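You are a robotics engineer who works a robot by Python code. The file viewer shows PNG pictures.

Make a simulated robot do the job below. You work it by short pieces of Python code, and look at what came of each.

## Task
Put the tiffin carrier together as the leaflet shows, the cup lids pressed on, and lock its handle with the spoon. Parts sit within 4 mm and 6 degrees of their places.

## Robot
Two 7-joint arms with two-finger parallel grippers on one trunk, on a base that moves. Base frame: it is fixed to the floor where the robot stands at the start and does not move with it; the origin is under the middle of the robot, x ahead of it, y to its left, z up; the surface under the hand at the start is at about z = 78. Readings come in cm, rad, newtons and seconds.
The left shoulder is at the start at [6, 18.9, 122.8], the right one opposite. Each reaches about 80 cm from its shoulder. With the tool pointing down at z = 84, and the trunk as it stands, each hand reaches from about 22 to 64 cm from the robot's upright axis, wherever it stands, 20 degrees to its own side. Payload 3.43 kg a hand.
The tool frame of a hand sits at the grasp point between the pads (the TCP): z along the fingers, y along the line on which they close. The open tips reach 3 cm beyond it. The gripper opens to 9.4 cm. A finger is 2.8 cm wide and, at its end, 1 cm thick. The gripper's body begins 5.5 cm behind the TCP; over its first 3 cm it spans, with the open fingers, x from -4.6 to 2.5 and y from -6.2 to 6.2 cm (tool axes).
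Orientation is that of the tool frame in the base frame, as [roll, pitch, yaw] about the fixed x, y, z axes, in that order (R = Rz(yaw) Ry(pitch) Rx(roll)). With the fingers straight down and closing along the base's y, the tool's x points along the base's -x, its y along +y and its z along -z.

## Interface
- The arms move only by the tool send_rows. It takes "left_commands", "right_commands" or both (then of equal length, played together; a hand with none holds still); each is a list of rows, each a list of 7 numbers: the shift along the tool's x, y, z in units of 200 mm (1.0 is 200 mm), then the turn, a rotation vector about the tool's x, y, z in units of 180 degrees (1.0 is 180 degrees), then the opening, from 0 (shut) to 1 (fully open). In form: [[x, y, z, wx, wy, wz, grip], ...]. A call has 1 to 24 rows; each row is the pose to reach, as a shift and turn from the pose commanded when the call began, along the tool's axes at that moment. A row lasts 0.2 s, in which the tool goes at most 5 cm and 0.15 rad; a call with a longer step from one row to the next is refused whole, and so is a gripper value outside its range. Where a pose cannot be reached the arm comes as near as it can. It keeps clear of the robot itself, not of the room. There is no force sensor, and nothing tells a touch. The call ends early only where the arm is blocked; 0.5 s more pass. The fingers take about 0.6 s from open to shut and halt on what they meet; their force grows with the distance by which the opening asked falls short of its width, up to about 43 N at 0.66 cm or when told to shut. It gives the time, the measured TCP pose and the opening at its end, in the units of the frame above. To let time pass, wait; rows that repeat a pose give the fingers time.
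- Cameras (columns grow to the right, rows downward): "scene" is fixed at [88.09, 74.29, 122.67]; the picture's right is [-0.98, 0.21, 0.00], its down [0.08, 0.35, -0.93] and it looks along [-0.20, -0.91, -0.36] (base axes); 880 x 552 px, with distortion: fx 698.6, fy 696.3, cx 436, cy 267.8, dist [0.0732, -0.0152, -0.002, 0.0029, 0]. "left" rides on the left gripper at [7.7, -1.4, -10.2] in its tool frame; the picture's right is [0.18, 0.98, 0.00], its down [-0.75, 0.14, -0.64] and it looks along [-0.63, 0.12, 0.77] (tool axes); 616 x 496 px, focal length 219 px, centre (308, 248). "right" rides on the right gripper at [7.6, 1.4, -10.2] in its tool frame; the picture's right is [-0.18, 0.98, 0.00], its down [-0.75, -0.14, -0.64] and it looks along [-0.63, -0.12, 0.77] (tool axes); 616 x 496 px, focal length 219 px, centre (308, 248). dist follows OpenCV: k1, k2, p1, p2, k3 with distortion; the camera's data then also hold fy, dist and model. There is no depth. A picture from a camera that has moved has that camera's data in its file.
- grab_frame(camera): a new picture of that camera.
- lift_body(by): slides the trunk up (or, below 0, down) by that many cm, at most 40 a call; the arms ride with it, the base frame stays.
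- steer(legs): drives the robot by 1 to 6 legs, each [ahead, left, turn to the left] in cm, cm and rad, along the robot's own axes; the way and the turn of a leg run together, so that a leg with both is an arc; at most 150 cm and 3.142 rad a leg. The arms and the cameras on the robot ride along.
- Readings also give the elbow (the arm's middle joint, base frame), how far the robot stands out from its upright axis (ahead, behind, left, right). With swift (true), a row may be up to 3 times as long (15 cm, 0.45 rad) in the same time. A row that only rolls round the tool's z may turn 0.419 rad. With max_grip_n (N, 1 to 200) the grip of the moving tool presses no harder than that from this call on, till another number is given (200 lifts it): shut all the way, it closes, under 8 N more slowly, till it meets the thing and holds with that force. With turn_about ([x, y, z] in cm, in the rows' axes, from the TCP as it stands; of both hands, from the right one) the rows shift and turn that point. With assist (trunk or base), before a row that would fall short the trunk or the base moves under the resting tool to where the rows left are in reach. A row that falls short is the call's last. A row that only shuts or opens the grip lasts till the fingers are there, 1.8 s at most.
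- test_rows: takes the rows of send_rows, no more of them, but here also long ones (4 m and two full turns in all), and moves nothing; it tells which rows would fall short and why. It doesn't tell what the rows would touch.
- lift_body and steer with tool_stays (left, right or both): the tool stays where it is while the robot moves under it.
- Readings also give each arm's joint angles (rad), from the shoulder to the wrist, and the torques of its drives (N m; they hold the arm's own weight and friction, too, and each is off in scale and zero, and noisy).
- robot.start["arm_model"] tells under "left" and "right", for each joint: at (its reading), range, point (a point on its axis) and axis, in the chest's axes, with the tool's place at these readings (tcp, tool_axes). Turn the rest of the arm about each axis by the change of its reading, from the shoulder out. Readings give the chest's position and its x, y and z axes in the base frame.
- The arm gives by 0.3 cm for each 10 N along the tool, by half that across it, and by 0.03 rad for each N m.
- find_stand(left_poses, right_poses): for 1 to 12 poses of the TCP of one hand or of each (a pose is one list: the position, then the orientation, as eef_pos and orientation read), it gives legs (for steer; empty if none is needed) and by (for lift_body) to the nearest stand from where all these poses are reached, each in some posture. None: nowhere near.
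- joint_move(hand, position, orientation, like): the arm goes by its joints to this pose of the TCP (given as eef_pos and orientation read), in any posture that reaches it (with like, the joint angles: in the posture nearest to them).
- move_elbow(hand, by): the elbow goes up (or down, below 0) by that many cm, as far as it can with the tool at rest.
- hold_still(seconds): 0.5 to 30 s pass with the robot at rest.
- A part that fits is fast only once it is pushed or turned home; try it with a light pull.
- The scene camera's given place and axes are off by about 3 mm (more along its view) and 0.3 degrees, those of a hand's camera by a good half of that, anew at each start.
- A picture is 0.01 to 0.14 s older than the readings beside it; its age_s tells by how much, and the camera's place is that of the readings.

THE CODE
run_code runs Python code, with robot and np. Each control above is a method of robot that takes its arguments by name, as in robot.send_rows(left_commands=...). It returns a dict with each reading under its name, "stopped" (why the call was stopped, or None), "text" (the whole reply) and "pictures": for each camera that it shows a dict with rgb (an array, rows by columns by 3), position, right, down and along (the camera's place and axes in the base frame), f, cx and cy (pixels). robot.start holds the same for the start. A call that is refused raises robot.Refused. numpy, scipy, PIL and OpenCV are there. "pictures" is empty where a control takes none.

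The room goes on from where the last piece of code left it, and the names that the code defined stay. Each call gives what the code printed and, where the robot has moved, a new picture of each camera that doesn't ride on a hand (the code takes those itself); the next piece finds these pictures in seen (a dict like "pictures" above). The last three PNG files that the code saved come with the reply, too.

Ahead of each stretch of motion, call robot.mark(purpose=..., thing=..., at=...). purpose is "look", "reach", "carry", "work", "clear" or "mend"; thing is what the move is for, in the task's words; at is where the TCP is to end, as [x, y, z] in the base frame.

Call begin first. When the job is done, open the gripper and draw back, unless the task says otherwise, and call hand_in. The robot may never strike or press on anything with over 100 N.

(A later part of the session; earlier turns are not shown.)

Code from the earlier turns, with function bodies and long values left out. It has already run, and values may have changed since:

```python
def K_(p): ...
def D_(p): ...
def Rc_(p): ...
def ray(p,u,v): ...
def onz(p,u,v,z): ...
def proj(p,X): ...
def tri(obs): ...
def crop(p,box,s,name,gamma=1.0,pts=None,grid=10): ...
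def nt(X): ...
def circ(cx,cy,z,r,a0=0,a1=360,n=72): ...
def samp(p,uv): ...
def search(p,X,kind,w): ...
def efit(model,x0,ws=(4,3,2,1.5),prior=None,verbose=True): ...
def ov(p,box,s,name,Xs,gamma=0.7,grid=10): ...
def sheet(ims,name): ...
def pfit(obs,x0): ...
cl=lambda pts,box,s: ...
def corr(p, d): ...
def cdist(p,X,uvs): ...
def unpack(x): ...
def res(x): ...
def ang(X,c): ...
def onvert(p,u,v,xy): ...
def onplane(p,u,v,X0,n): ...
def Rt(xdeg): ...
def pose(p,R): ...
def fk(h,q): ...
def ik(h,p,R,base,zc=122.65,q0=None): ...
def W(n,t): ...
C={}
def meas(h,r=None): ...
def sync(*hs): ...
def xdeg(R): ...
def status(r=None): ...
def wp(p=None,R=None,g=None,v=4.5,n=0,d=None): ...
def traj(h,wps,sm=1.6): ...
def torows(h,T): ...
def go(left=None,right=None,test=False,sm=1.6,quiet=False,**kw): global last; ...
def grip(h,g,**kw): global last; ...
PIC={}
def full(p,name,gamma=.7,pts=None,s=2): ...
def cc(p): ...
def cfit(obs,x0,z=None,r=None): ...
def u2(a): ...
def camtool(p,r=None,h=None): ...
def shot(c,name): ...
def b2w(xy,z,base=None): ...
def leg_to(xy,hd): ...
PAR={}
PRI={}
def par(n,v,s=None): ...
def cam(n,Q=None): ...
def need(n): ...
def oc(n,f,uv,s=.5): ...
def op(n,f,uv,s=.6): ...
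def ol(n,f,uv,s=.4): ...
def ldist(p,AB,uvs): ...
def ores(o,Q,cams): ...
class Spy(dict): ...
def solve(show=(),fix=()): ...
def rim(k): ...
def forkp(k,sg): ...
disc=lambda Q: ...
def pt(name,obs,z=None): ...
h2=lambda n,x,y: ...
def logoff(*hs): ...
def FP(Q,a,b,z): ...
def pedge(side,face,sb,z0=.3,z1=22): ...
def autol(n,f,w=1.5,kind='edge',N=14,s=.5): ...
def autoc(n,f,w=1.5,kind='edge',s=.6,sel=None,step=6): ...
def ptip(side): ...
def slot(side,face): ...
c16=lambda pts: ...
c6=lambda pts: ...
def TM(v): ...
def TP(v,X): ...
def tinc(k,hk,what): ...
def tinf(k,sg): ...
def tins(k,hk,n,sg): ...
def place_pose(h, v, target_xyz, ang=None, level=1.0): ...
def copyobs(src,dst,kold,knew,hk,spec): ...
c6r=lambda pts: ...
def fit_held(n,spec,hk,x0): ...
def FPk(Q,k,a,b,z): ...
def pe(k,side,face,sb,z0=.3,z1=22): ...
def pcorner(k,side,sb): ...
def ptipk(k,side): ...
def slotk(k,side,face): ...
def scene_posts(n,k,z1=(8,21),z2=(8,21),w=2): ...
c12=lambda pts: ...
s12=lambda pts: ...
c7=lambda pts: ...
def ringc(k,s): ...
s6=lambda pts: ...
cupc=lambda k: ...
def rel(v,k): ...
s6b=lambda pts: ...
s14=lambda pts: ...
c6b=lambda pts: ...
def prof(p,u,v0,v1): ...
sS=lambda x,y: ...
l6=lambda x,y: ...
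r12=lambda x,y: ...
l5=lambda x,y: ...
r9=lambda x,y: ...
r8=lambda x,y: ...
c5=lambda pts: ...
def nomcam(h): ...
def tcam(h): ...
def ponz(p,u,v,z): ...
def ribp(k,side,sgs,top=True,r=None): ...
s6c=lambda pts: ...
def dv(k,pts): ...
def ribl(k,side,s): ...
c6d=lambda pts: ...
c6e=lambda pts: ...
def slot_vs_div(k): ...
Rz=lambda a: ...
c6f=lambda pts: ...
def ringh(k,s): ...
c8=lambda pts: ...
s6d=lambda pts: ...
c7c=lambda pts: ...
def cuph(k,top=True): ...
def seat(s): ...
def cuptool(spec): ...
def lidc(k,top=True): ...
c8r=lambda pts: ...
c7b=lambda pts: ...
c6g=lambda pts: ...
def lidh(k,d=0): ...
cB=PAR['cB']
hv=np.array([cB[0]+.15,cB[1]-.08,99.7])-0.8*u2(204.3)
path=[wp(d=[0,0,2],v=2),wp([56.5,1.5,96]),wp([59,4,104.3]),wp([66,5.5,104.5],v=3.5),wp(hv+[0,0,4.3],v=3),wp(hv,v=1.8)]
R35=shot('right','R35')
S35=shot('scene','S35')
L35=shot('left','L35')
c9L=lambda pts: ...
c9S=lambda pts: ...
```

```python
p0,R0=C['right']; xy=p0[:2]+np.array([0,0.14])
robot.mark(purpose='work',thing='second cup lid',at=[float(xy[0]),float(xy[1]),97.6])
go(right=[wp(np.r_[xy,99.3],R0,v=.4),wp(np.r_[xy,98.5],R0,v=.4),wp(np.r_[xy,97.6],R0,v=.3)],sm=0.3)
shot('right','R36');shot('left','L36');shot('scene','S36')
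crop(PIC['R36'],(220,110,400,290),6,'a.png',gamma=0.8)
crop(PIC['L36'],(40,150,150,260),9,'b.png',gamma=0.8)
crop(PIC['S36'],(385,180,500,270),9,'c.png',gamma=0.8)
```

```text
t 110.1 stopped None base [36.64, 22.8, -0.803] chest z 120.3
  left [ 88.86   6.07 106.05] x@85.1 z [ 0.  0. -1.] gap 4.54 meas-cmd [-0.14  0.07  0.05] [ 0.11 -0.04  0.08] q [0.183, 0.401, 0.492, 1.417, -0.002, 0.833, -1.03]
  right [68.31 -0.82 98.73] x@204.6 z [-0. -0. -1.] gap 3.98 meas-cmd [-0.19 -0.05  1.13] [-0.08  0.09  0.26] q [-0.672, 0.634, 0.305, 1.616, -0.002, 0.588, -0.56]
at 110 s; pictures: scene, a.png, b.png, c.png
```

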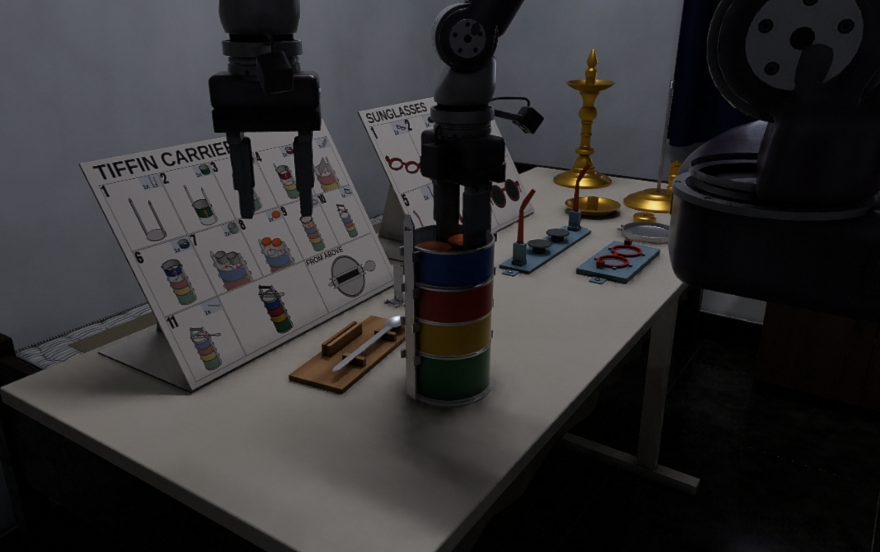

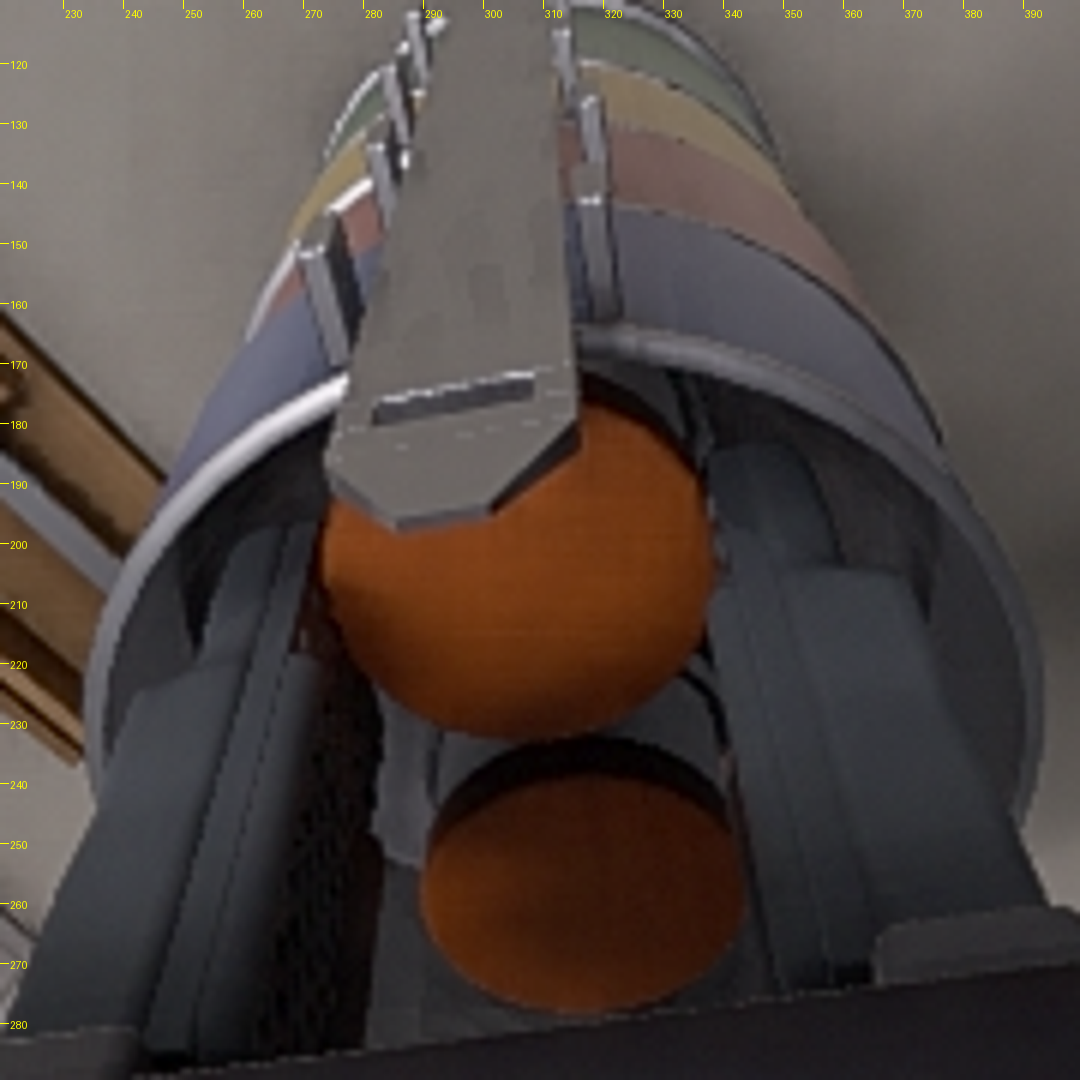

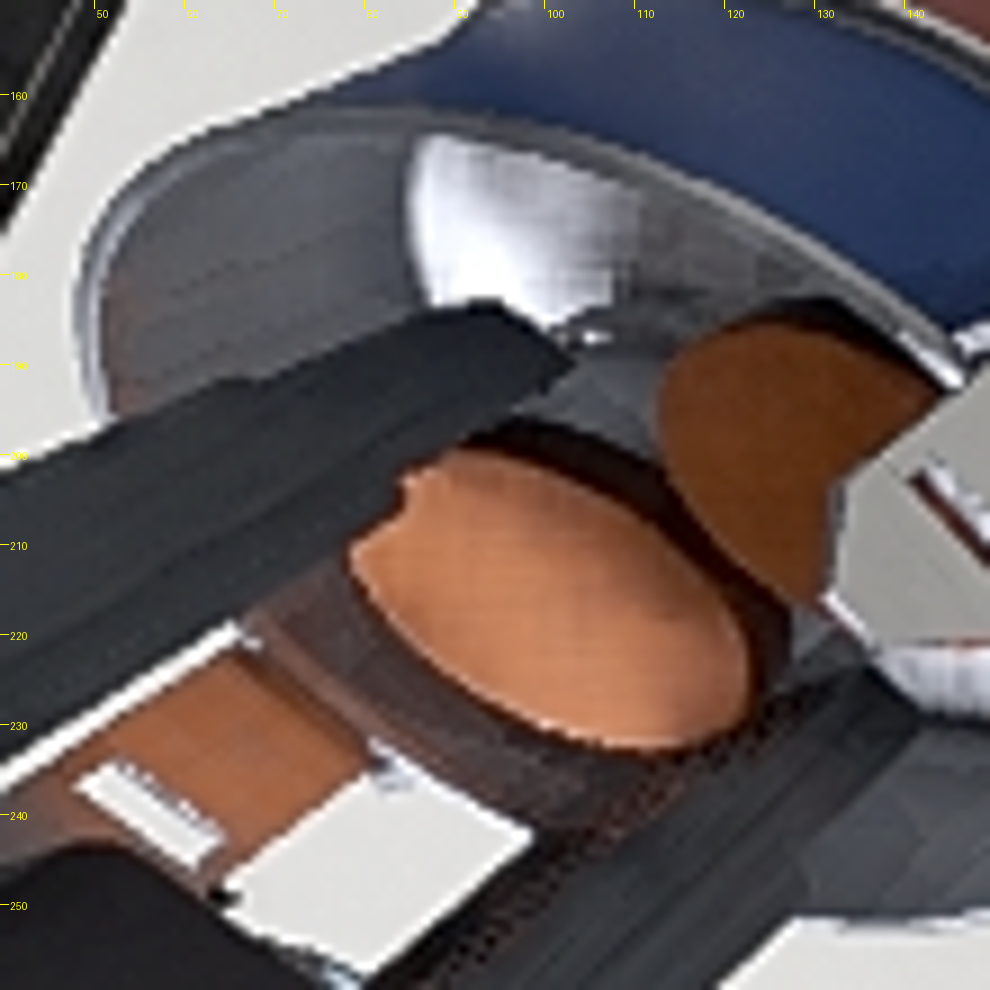

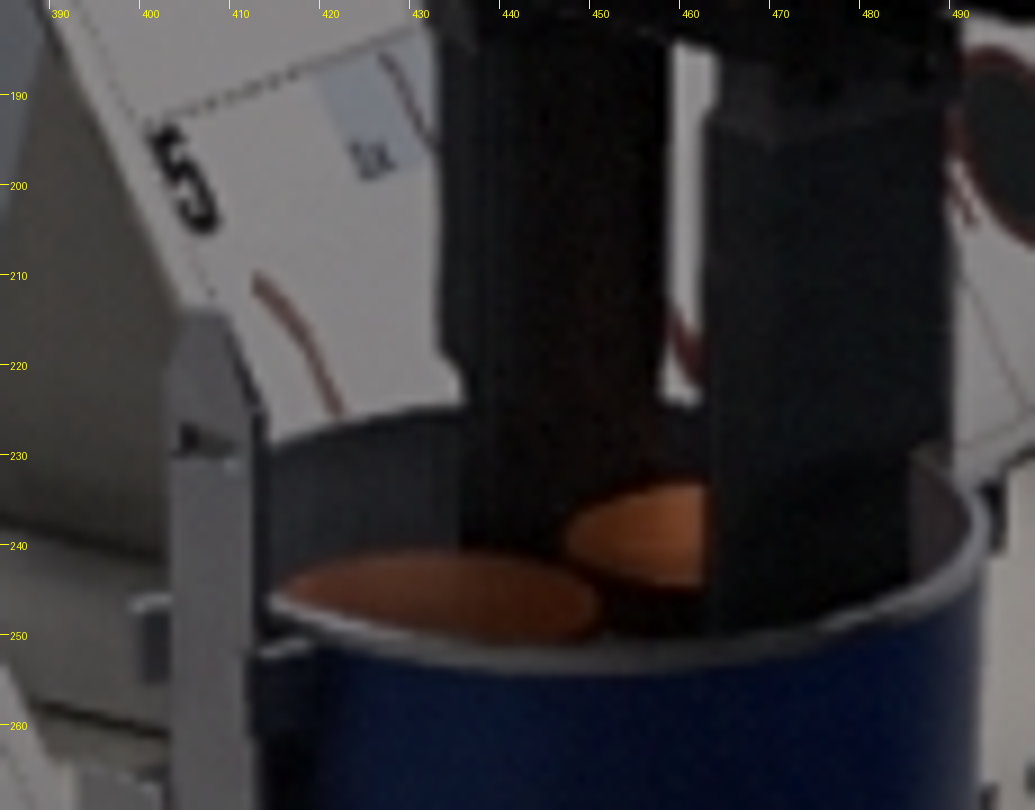

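```python
par('l36',[67.65,-1.15,96.5])
c6b=lambda pts:cl(pts,(220,110),6)
oc('L36',lidh('l36'),c9L([(350,548),(450,448),(540,468),(640,522),(720,595),(752,670),(720,735),(640,750),(540,728),(440,670),(380,610)]),.5)
oc('L36',lidh('lA'),c9L([(657,405),(700,342),(780,321),(880,355),(680,495),(750,570)]),.5)
oc('L36',tinc('bF','h','rim'),c9L([(92,380),(88,280),(130,190),(250,128),(400,113),(560,140),(720,208),(860,300)]),.7)
oc('S36',lidh('l36'),c9S([(566,540),(610,497),(690,480),(600,572),(690,588)]),.5)
oc('S36',lidh('lA'),c9S([(283,590),(350,560),(450,548),(550,566),(598,602)]),.5)
oc('R36',lidh('lA'),c6b([(590,772),(690,793),(746,885),(690,985),(590,1015),(480,985),(420,880),(470,808)]),.6)
oc('R36',lidh('l36'),c6b([(600,405),(670,452),(708,515),(714,580),(685,665),(617,724),(531,743),(437,727),(360,667),(321,574)]),.6)
oc('R36',tinc('bF','h','rim'),c6b([(93,720),(120,590),(200,475),(320,395),(620,345),(750,362),(870,430),(980,540),(1033,680)]),.7)
solve(show=['l36','lA','cB','bF','nL36','nR36'])
ov(cam('L36'),(40,150,150,260),9,'b.png',[lidh('l36')(PAR)[::4],cuph('cB')(PAR)[::4],lidh('lA')(PAR)[::4]])
ov(cam('S36'),(385,180,500,270),9,'c.png',[lidh('l36')(PAR)[::6],lidh('lA')(PAR)[::6]])
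```

```text
l36 [67.74 -1.14 96.45] +- [0.04 0.04 0.13]
lA [71.99  0.73 96.46] +- [0.04 0.04 0.13]
cB [67.64 -1.15 95.7 ] +- [0.03 0.04 0.13]
bF [ 69.85  -0.13  97.2    0.1    0.24 204.15] +- [0.03 0.03 0.13 0.17 0.18 0.19]
nL36 [ 0.03  0.05  0.01  0.02 -0.01  0.04] +- [0.06 0.06 0.06 0.09 0.09 0.1 ]
nR36 [ 0.05  0.02 -0.02  0.01 -0.    0.  ] +- [0.04 0.04 0.05 0.1  0.1  0.1 ]
  bad 18 R0 c [ 0.5 -2.4 -3.2 -2.1 -0.4]
  bad 98 R8 c [ 2.3 -0.2 -1.  -0.8 -0.4  1.   1.1  0.2 -0.2  0.1  0.2  0.3  2.7]
  bad 123 R12 c [-3.2  0.   0.7  0.4 -0.2  0.3  0.6  0.7]
  bad 219 L20 p [0.5 2.  0.7 2.8]
at 110 s; pictures: b.png, c.png
```

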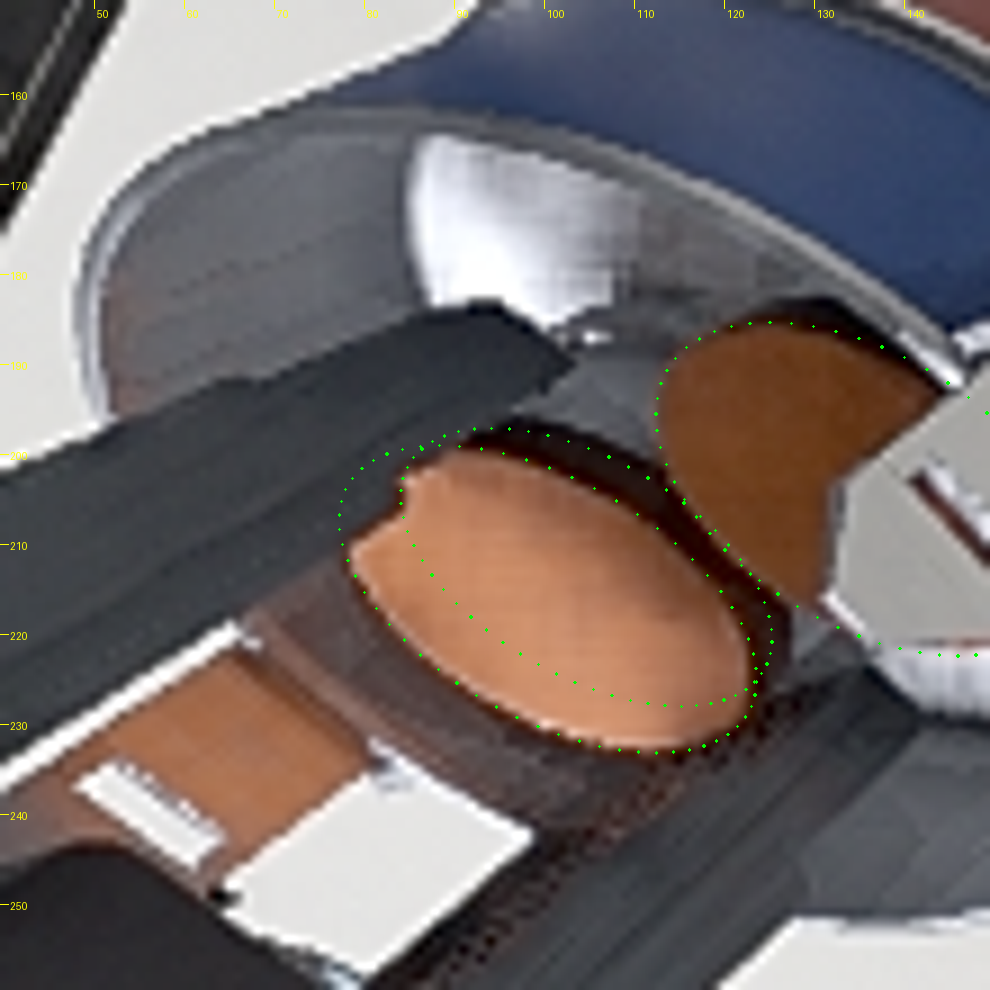

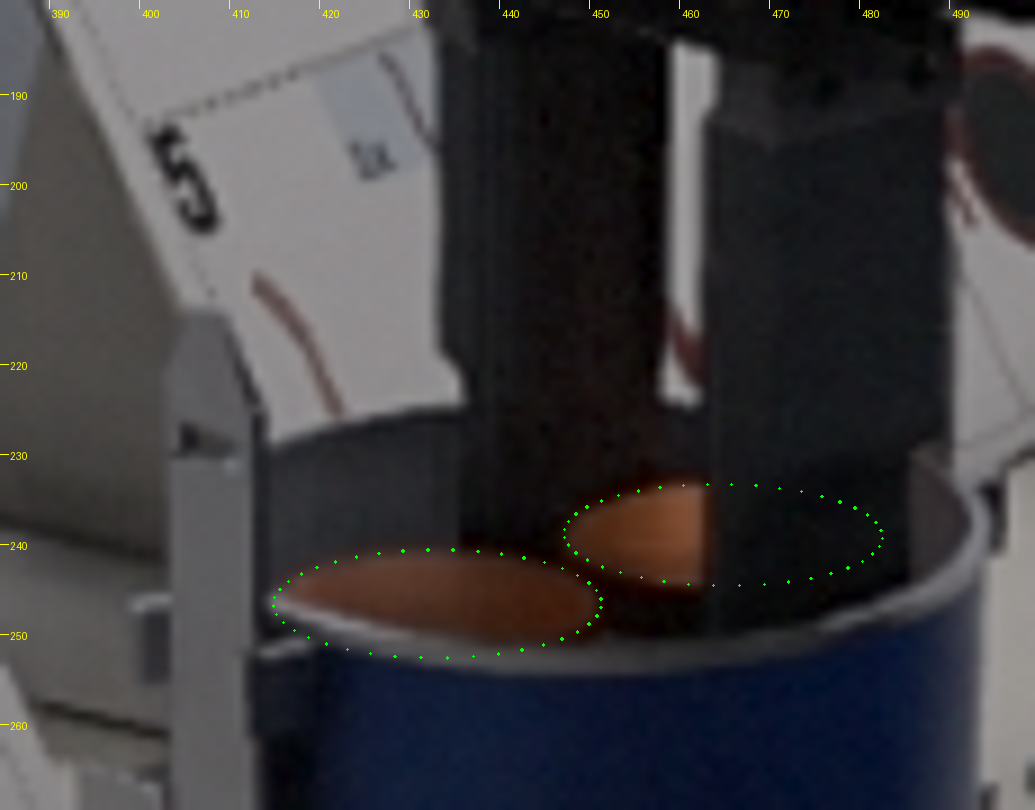

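```python
robot.mark(purpose='work',thing='second cup lid',at=[float(xy[0]),float(xy[1]),99.35])
go(right=[wp(np.r_[xy,99.35],R0,v=.7)],sm=0.3)
shot('right','R37');shot('left','L37');shot('scene','S37')
crop(PIC['R37'],(220,110,400,290),6,'a.png',gamma=0.6)
crop(PIC['L37'],(40,150,150,260),9,'b.png',gamma=0.6)
crop(PIC['S37'],(385,180,500,270),9,'c.png',gamma=0.6)
```

```text
t 111.1 stopped None base [36.65, 22.81, -0.803] chest z 120.36
  left [ 88.99   5.86 106.11] x@85.1 z [-0.  0. -1.] gap 4.54 meas-cmd [-0.01 -0.14  0.11] [0.12 0.08 0.08] q [0.185, 0.396, 0.492, 1.422, -0.002, 0.833, -1.031]
  right [68.27 -0.51 99.35] x@204.6 z [-0.  0. -1.] gap 3.98 meas-cmd [-0.23  0.26  0.  ] [0.06 0.09 0.31] q [-0.677, 0.607, 0.305, 1.634, 0.002, 0.595, -0.56]
at 111 s; pictures: scene, a.png, b.png, c.png
```

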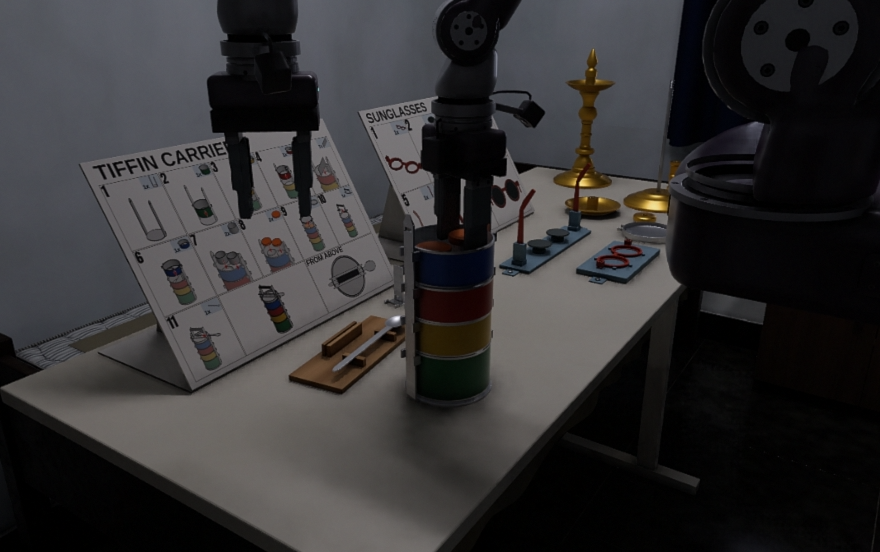

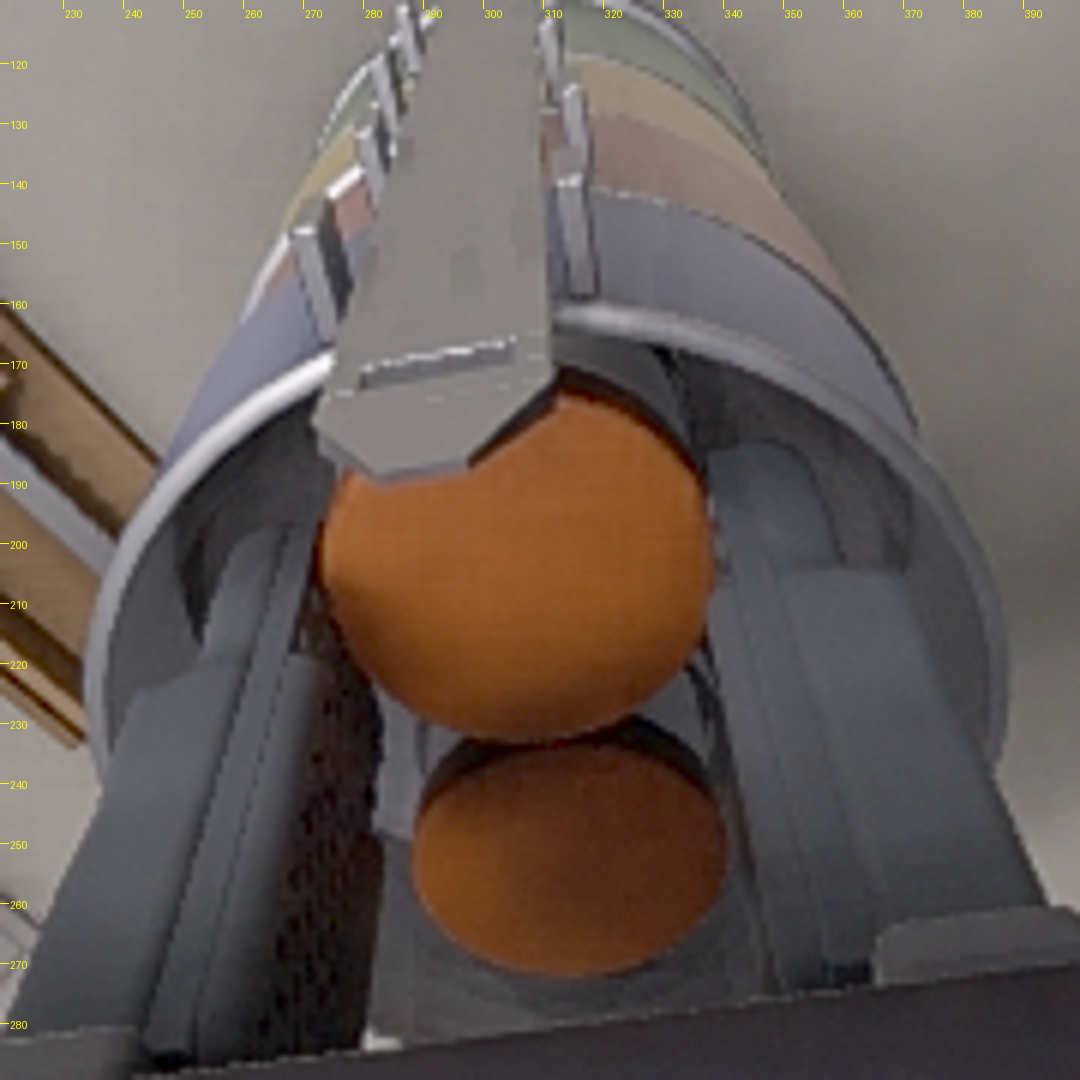

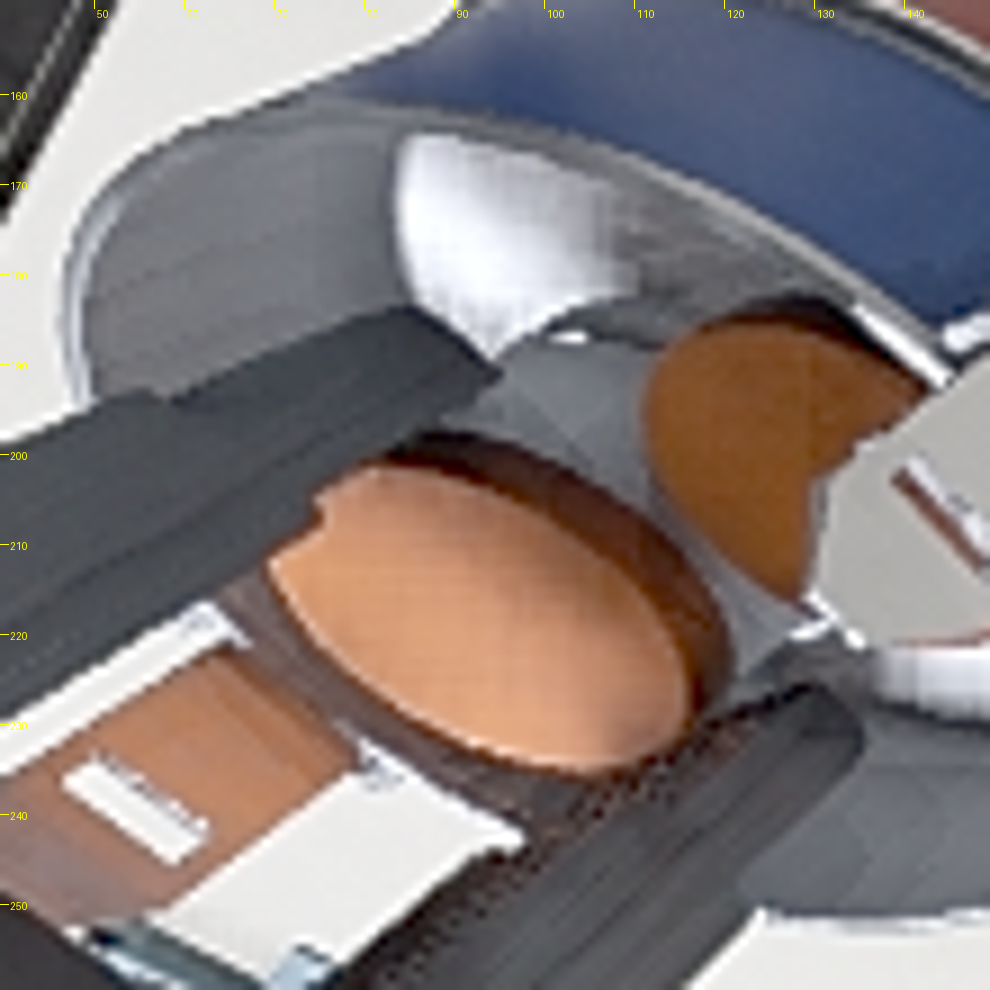

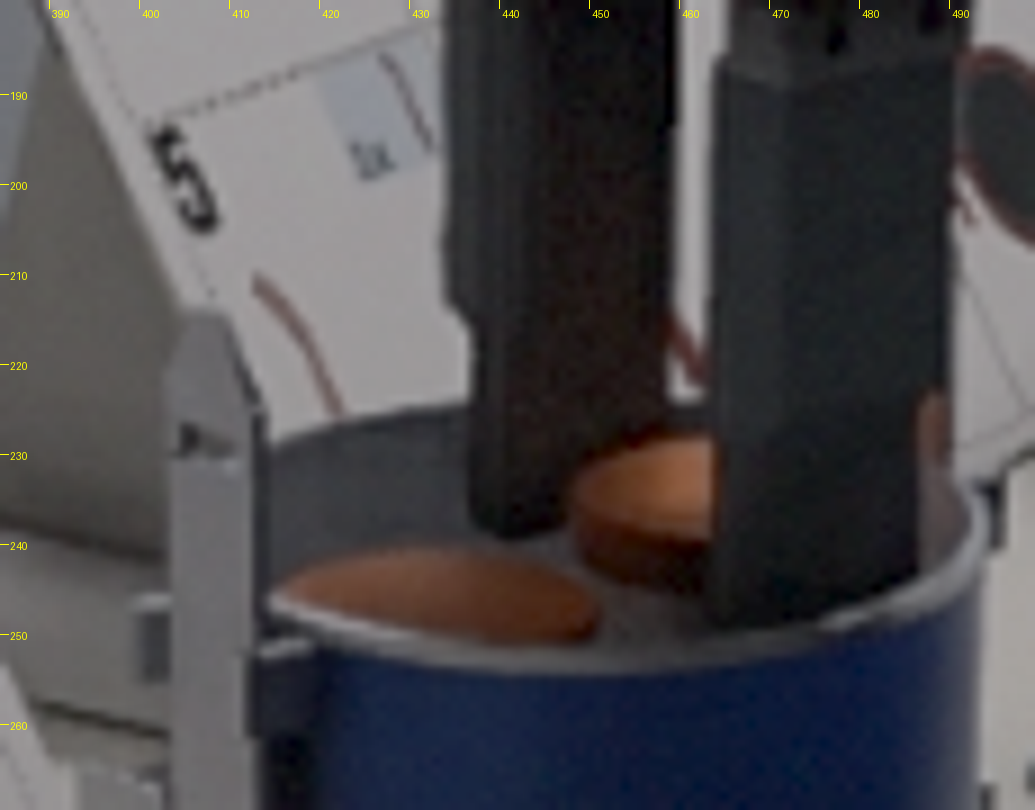

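```python
crop(PIC['L2'],(95,55,235,195),7,'a.png',gamma=0.8)
crop(PIC['R4'],(330,165,450,265),9,'b.png',gamma=0.7)
crop(PIC['S'],(595,195,715,265),9,'c.png',gamma=0.6)
for n in ['L2','R4','R5','R5b','R1','R2','R3','R0','L1','L3']:
    p=cam(n); print(n,np.round(p['position'],1),proj(p,[[17.4,-48,79]]).round(0),proj(p,[[68.5,-28,80]]).round(0))
```

```text
L2 [ 31.4 -34.9 110.5] [[170. 134.]] [[594. 142.]]
R4 [ 18.2 -72.1 110.3] [[384. 222.]] [[235. 349.]]
R5 [ 19.6 -30.2 110.3] [[124. -29.]] [[267. 319.]]
R5b [ 19.5 -30.3 110.2] [[125. -27.]] [[268. 319.]]
R1 [ 24.1 -73.2 108.7] [[ 638. -149.]] [[568. 287.]]
R2 [ 25.8 -76.8  92.3] [[-143. 1173.]] [[2591. -173.]]
R3 [ 26.  -76.7  92.5] [[-147. 1199.]] [[2549. -171.]]
R0 [ 32.5 -49.1 108.8] [[ 278. -261.]] [[449. 277.]]
L1 [ 31.1  -7.6 117.9] [[-183. -281.]] [[193. 254.]]
L3 [ 55.5 -13.5 110.3] [[222. 313.]] [[444. 147.]]
at 111 s; pictures: a.png, b.png, c.png
```

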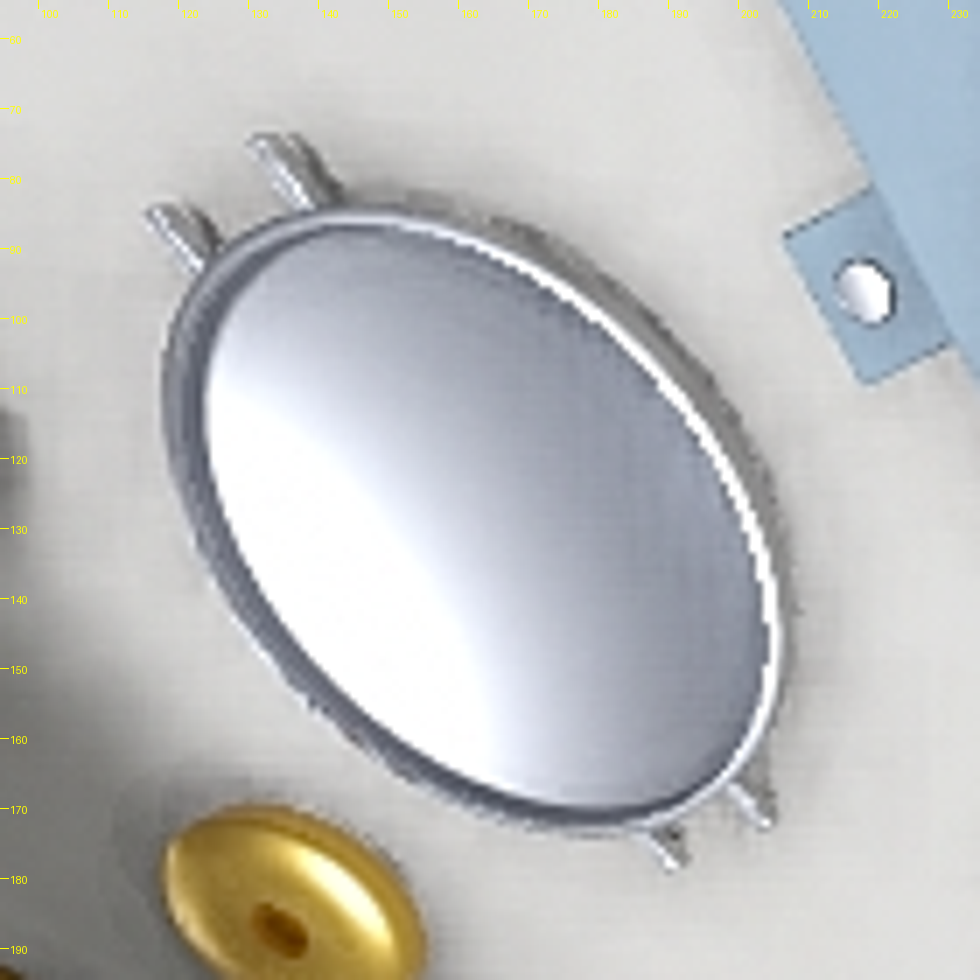

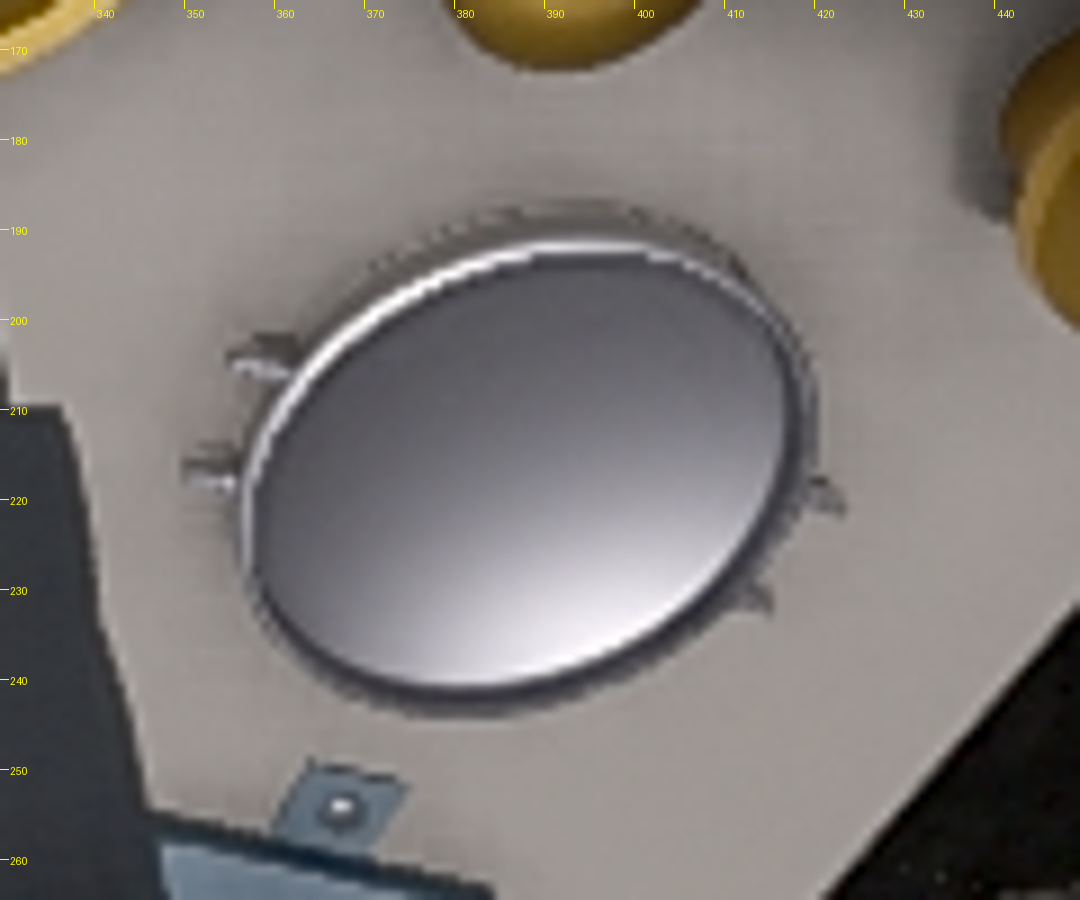

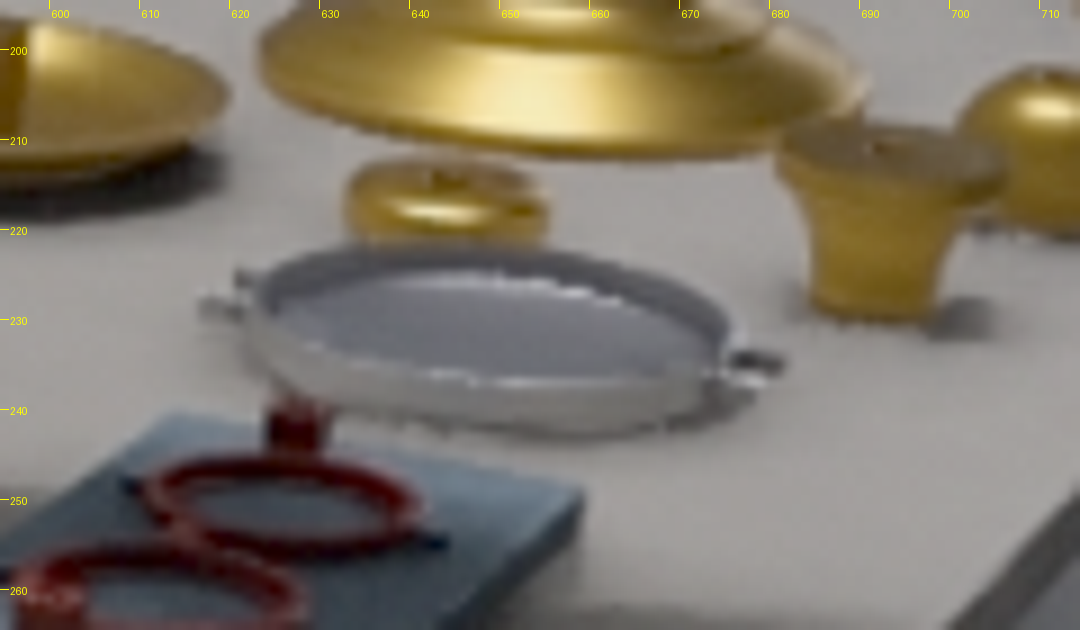

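```python
k1=lambda pts:cl(pts,(95,55),7); k2=lambda pts:cl(pts,(330,165),9); k3=lambda pts:cl(pts,(595,195),9)
par('top',[17.4,-48,79.1,0,0,130],[50,50,50,.01,.01,100]); par('tr',[5.1]); par('tfork',[6.1,1.2,.3])
topc=lambda k,dz=0,dr=0:(lambda Q:TP(Q[k],circ(0,0,dz,Q['tr'][0]+dr,n=240)))
topf=lambda k,sg:(lambda Q:TP(Q[k],[[s1*Q['tfork'][0],s2*Q['tfork'][1],-Q['tfork'][2]] for s1,s2 in sg]))
oc('L2',topc('top'),k1([(350,216),(450,232),(560,290),(660,382),(730,480),(770,600),(765,710),(700,800),(600,830),(470,802),(340,712),(230,580),(172,440),(178,320),(240,247)]),.6)
oc('R4',topc('top'),k2([(580,246),(690,262),(770,318),(808,410),(785,520),(720,610),(600,685),(470,710),(350,690),(270,620),(246,520),(290,395),(370,318),(470,267)]),.6)
oc('S',topc('top'),k3([(252,290),(330,252),(450,244),(600,262),(700,295),(738,335),(690,372),(560,382),(420,370),(300,340)]),.6)
solve(show=['top','tr'])
for n,uv in (('L2',k1([(152,210),(254,141),(676,866),(765,824)])),('R4',k2([(232,362),(186,476),(842,512),(770,608)]))):
    for z in (78.7,79.0):
        X=np.array([onz(cam(n),u,v,z) for u,v in uv]); print(n,z,X.round(2).tolist())
```

```text
top [ 16.69 -48.26  79.15   0.    -0.   127.48] +- [ 0.07  0.07  0.14  0.01  0.01 28.25]
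tr [5.09] +- [0.02]
  bad 18 R0 c [ 0.5 -2.4 -3.2 -2.1 -0.4]
  bad 98 R8 c [ 2.3 -0.2 -1.  -0.8 -0.4  1.   1.1  0.2 -0.2  0.1  0.2  0.3  2.7]
  bad 123 R12 c [-3.2  0.   0.7  0.4 -0.2  0.3  0.6  0.7]
  bad 219 L20 p [0.5 2.1 0.7 2.8]
L2 78.7 [[11.42, -44.86, 78.7], [13.08, -43.22, 78.7], [20.17, -53.4, 78.7], [21.83, -51.75, 78.7]]
L2 79.0 [[11.61, -44.77, 79.0], [13.25, -43.14, 79.0], [20.27, -53.23, 79.0], [21.92, -51.59, 79.0]]
R4 78.7 [[20.28, -53.36, 78.7], [21.93, -51.57, 78.7], [11.5, -44.57, 78.7], [13.2, -42.98, 78.7]]
R4 79.0 [[20.26, -53.54, 79.0], [21.9, -51.77, 79.0], [11.56, -44.83, 79.0], [13.24, -43.25, 79.0]]
at 111 s; pictures: none, as the robot has not moved
```

```python
for n in ['L3','L5','L0','L4','L6','L14','L20','L21','R12','R8','R14']:
    p=cam(n); print(n,np.round(p['position'],1))
full(PIC['L3'],'a.png',gamma=0.9)
full(PIC['L5'],'b.png',gamma=0.9)
crop(PIC['S37'],(160,150,400,390),5,'c.png',gamma=0.55,grid=20)
```

```text
L3 [ 55.5 -13.5 110.3]
L5 [ 74.    8.4 119.3]
L0 [ 38.5  16.5 117.8]
L4 [ 56.2 -12.9  94. ]
L6 [ 73.3   8.7 114. ]
L14 [85.8 -5.8 94.2]
L20 [ 61.7   0.4 117. ]
L21 [ 61.7   0.4 107.6]
R12 [ 61.4  -3.7 117.1]
R8 [ 60.4   2.  116.6]
R14 [ 29.5 -21.8 102. ]
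at 111 s; pictures: a.png, b.png, c.png
```

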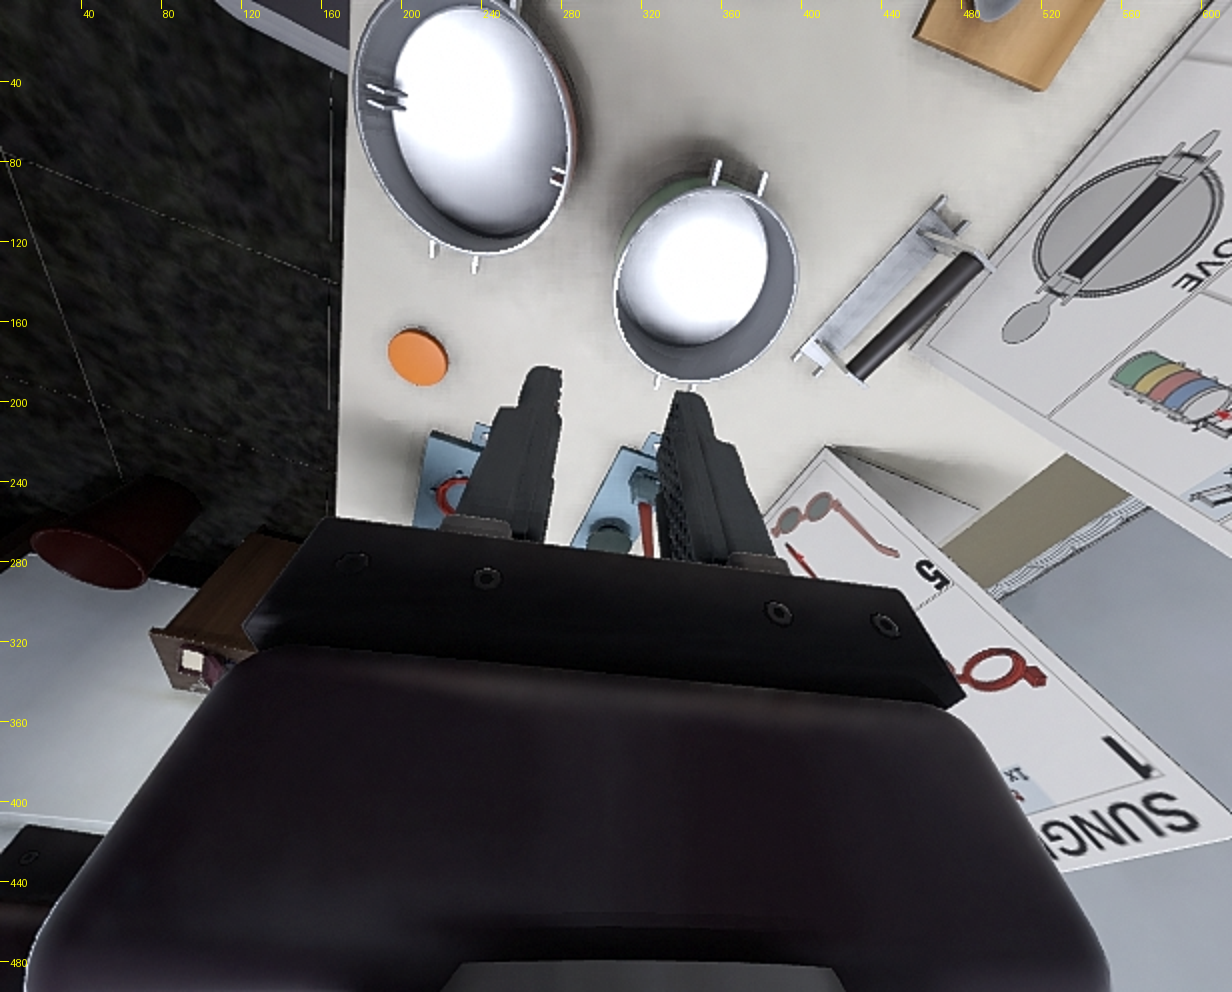

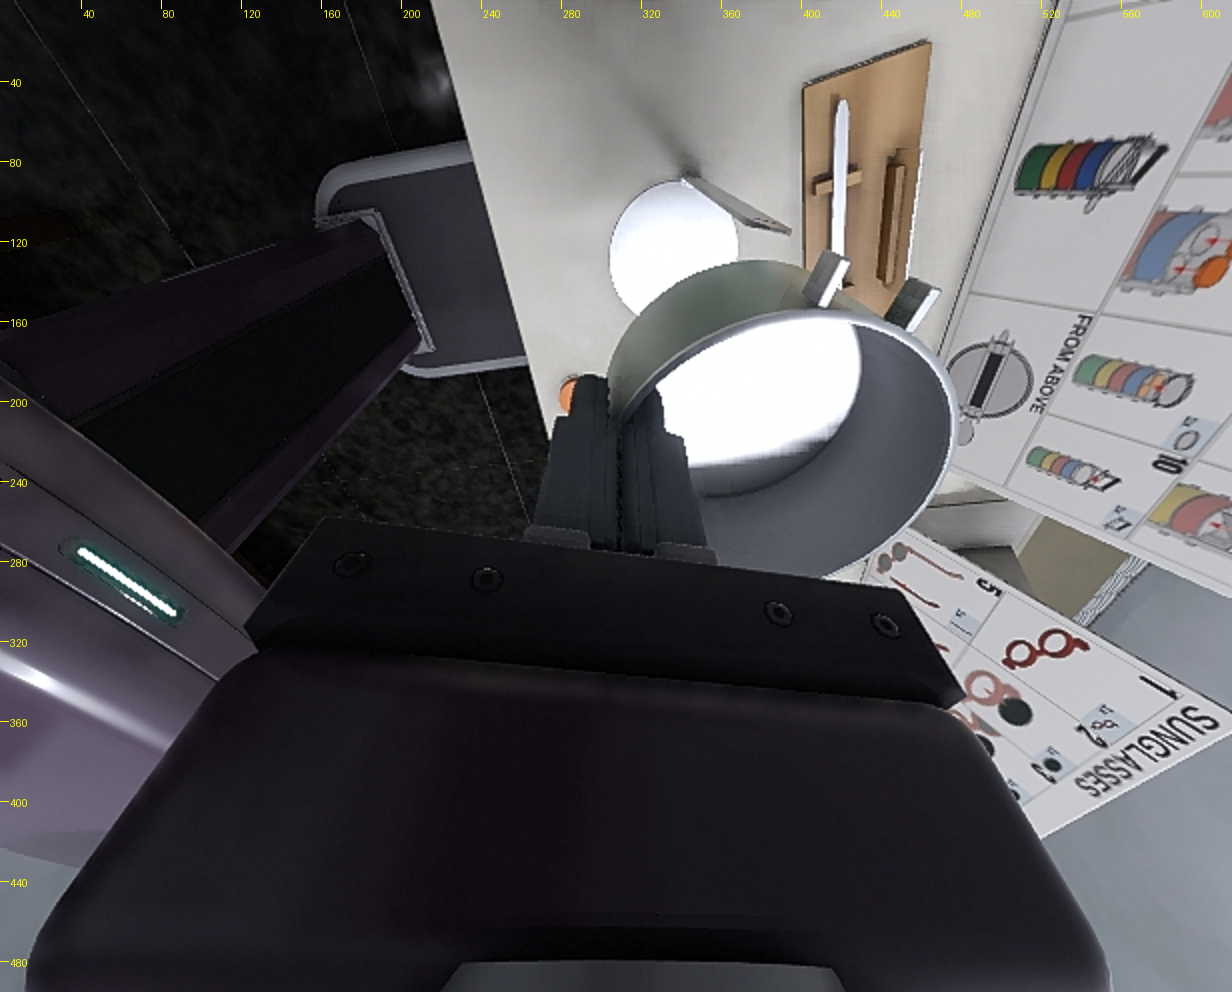

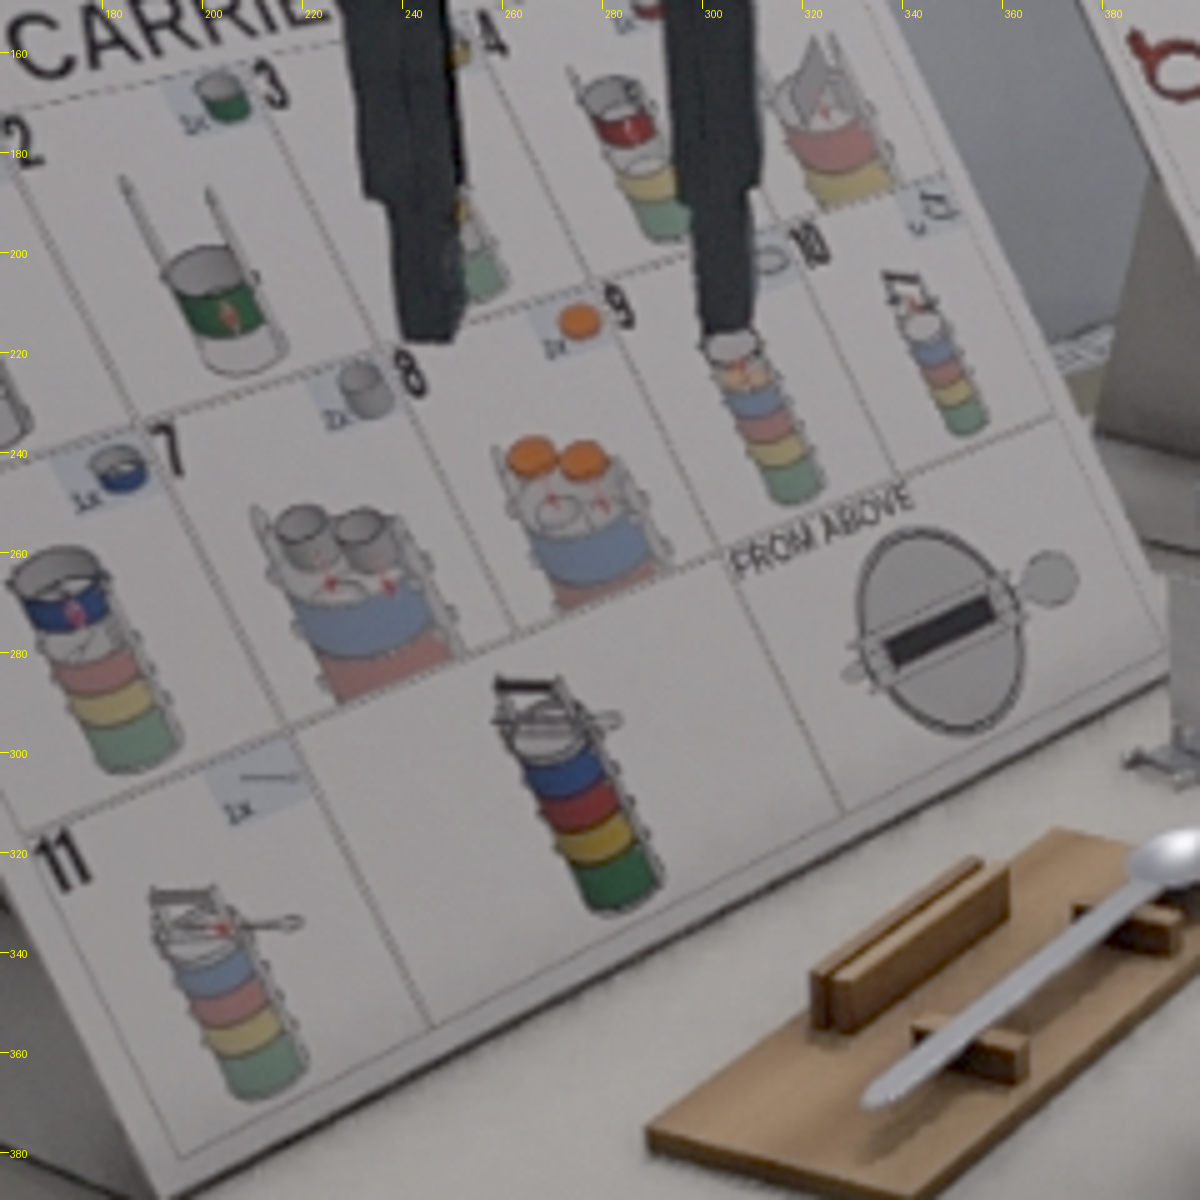

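```python
PAR['top'][5]=135.6; PRI['top'][0][5]=135.6
op('L2',topf('top',[(1,1),(1,-1),(-1,1),(-1,-1)]),k1([(152,210),(254,141),(676,866),(765,824)]),.7)
op('R4',topf('top',[(-1,1),(-1,-1),(1,1),(1,-1)]),k2([(232,362),(186,476),(842,512),(770,608)]),.7)
solve(show=['top','tr','tfork'])
tp=PAR['top']; g=tp[:3]+5.05*u2(tp[5]-90); g[2]=81.4; print(g)
Rg=Rt(tp[5])
go(right=[wp(np.r_[xy,106],R0),wp(g+[0,0,16],Rg),wp(g,Rg)],test=True)
print(robot.start['arm_model']['right'].keys() if isinstance(robot.start['arm_model']['right'],dict) else '')
```

```text
top [ 16.69 -48.26  79.15   0.     0.   135.49] +- [0.07 0.07 0.14 0.01 0.01 0.39]
tr [5.1] +- [0.02]
tfork [6.1  1.18 0.3 ] +- [0.04 0.04 0.08]
  bad 18 R0 c [ 0.5 -2.4 -3.2 -2.1 -0.4]
  bad 98 R8 c [ 2.3 -0.2 -1.  -0.8 -0.4  1.   1.1  0.2 -0.2  0.1  0.2  0.3  2.7]
  bad 123 R12 c [-3.2  0.   0.7  0.4 -0.2  0.3  0.6  0.7]
  bad 219 L20 p [0.5 2.1 0.7 2.8]
[ 20.23 -44.66  81.4 ]
21 rows: every row is in reach
dict_keys(['at', 'range', 'point', 'axis', 'slides', 'tcp', 'tool_axes'])
at 111 s; pictures: scene
```

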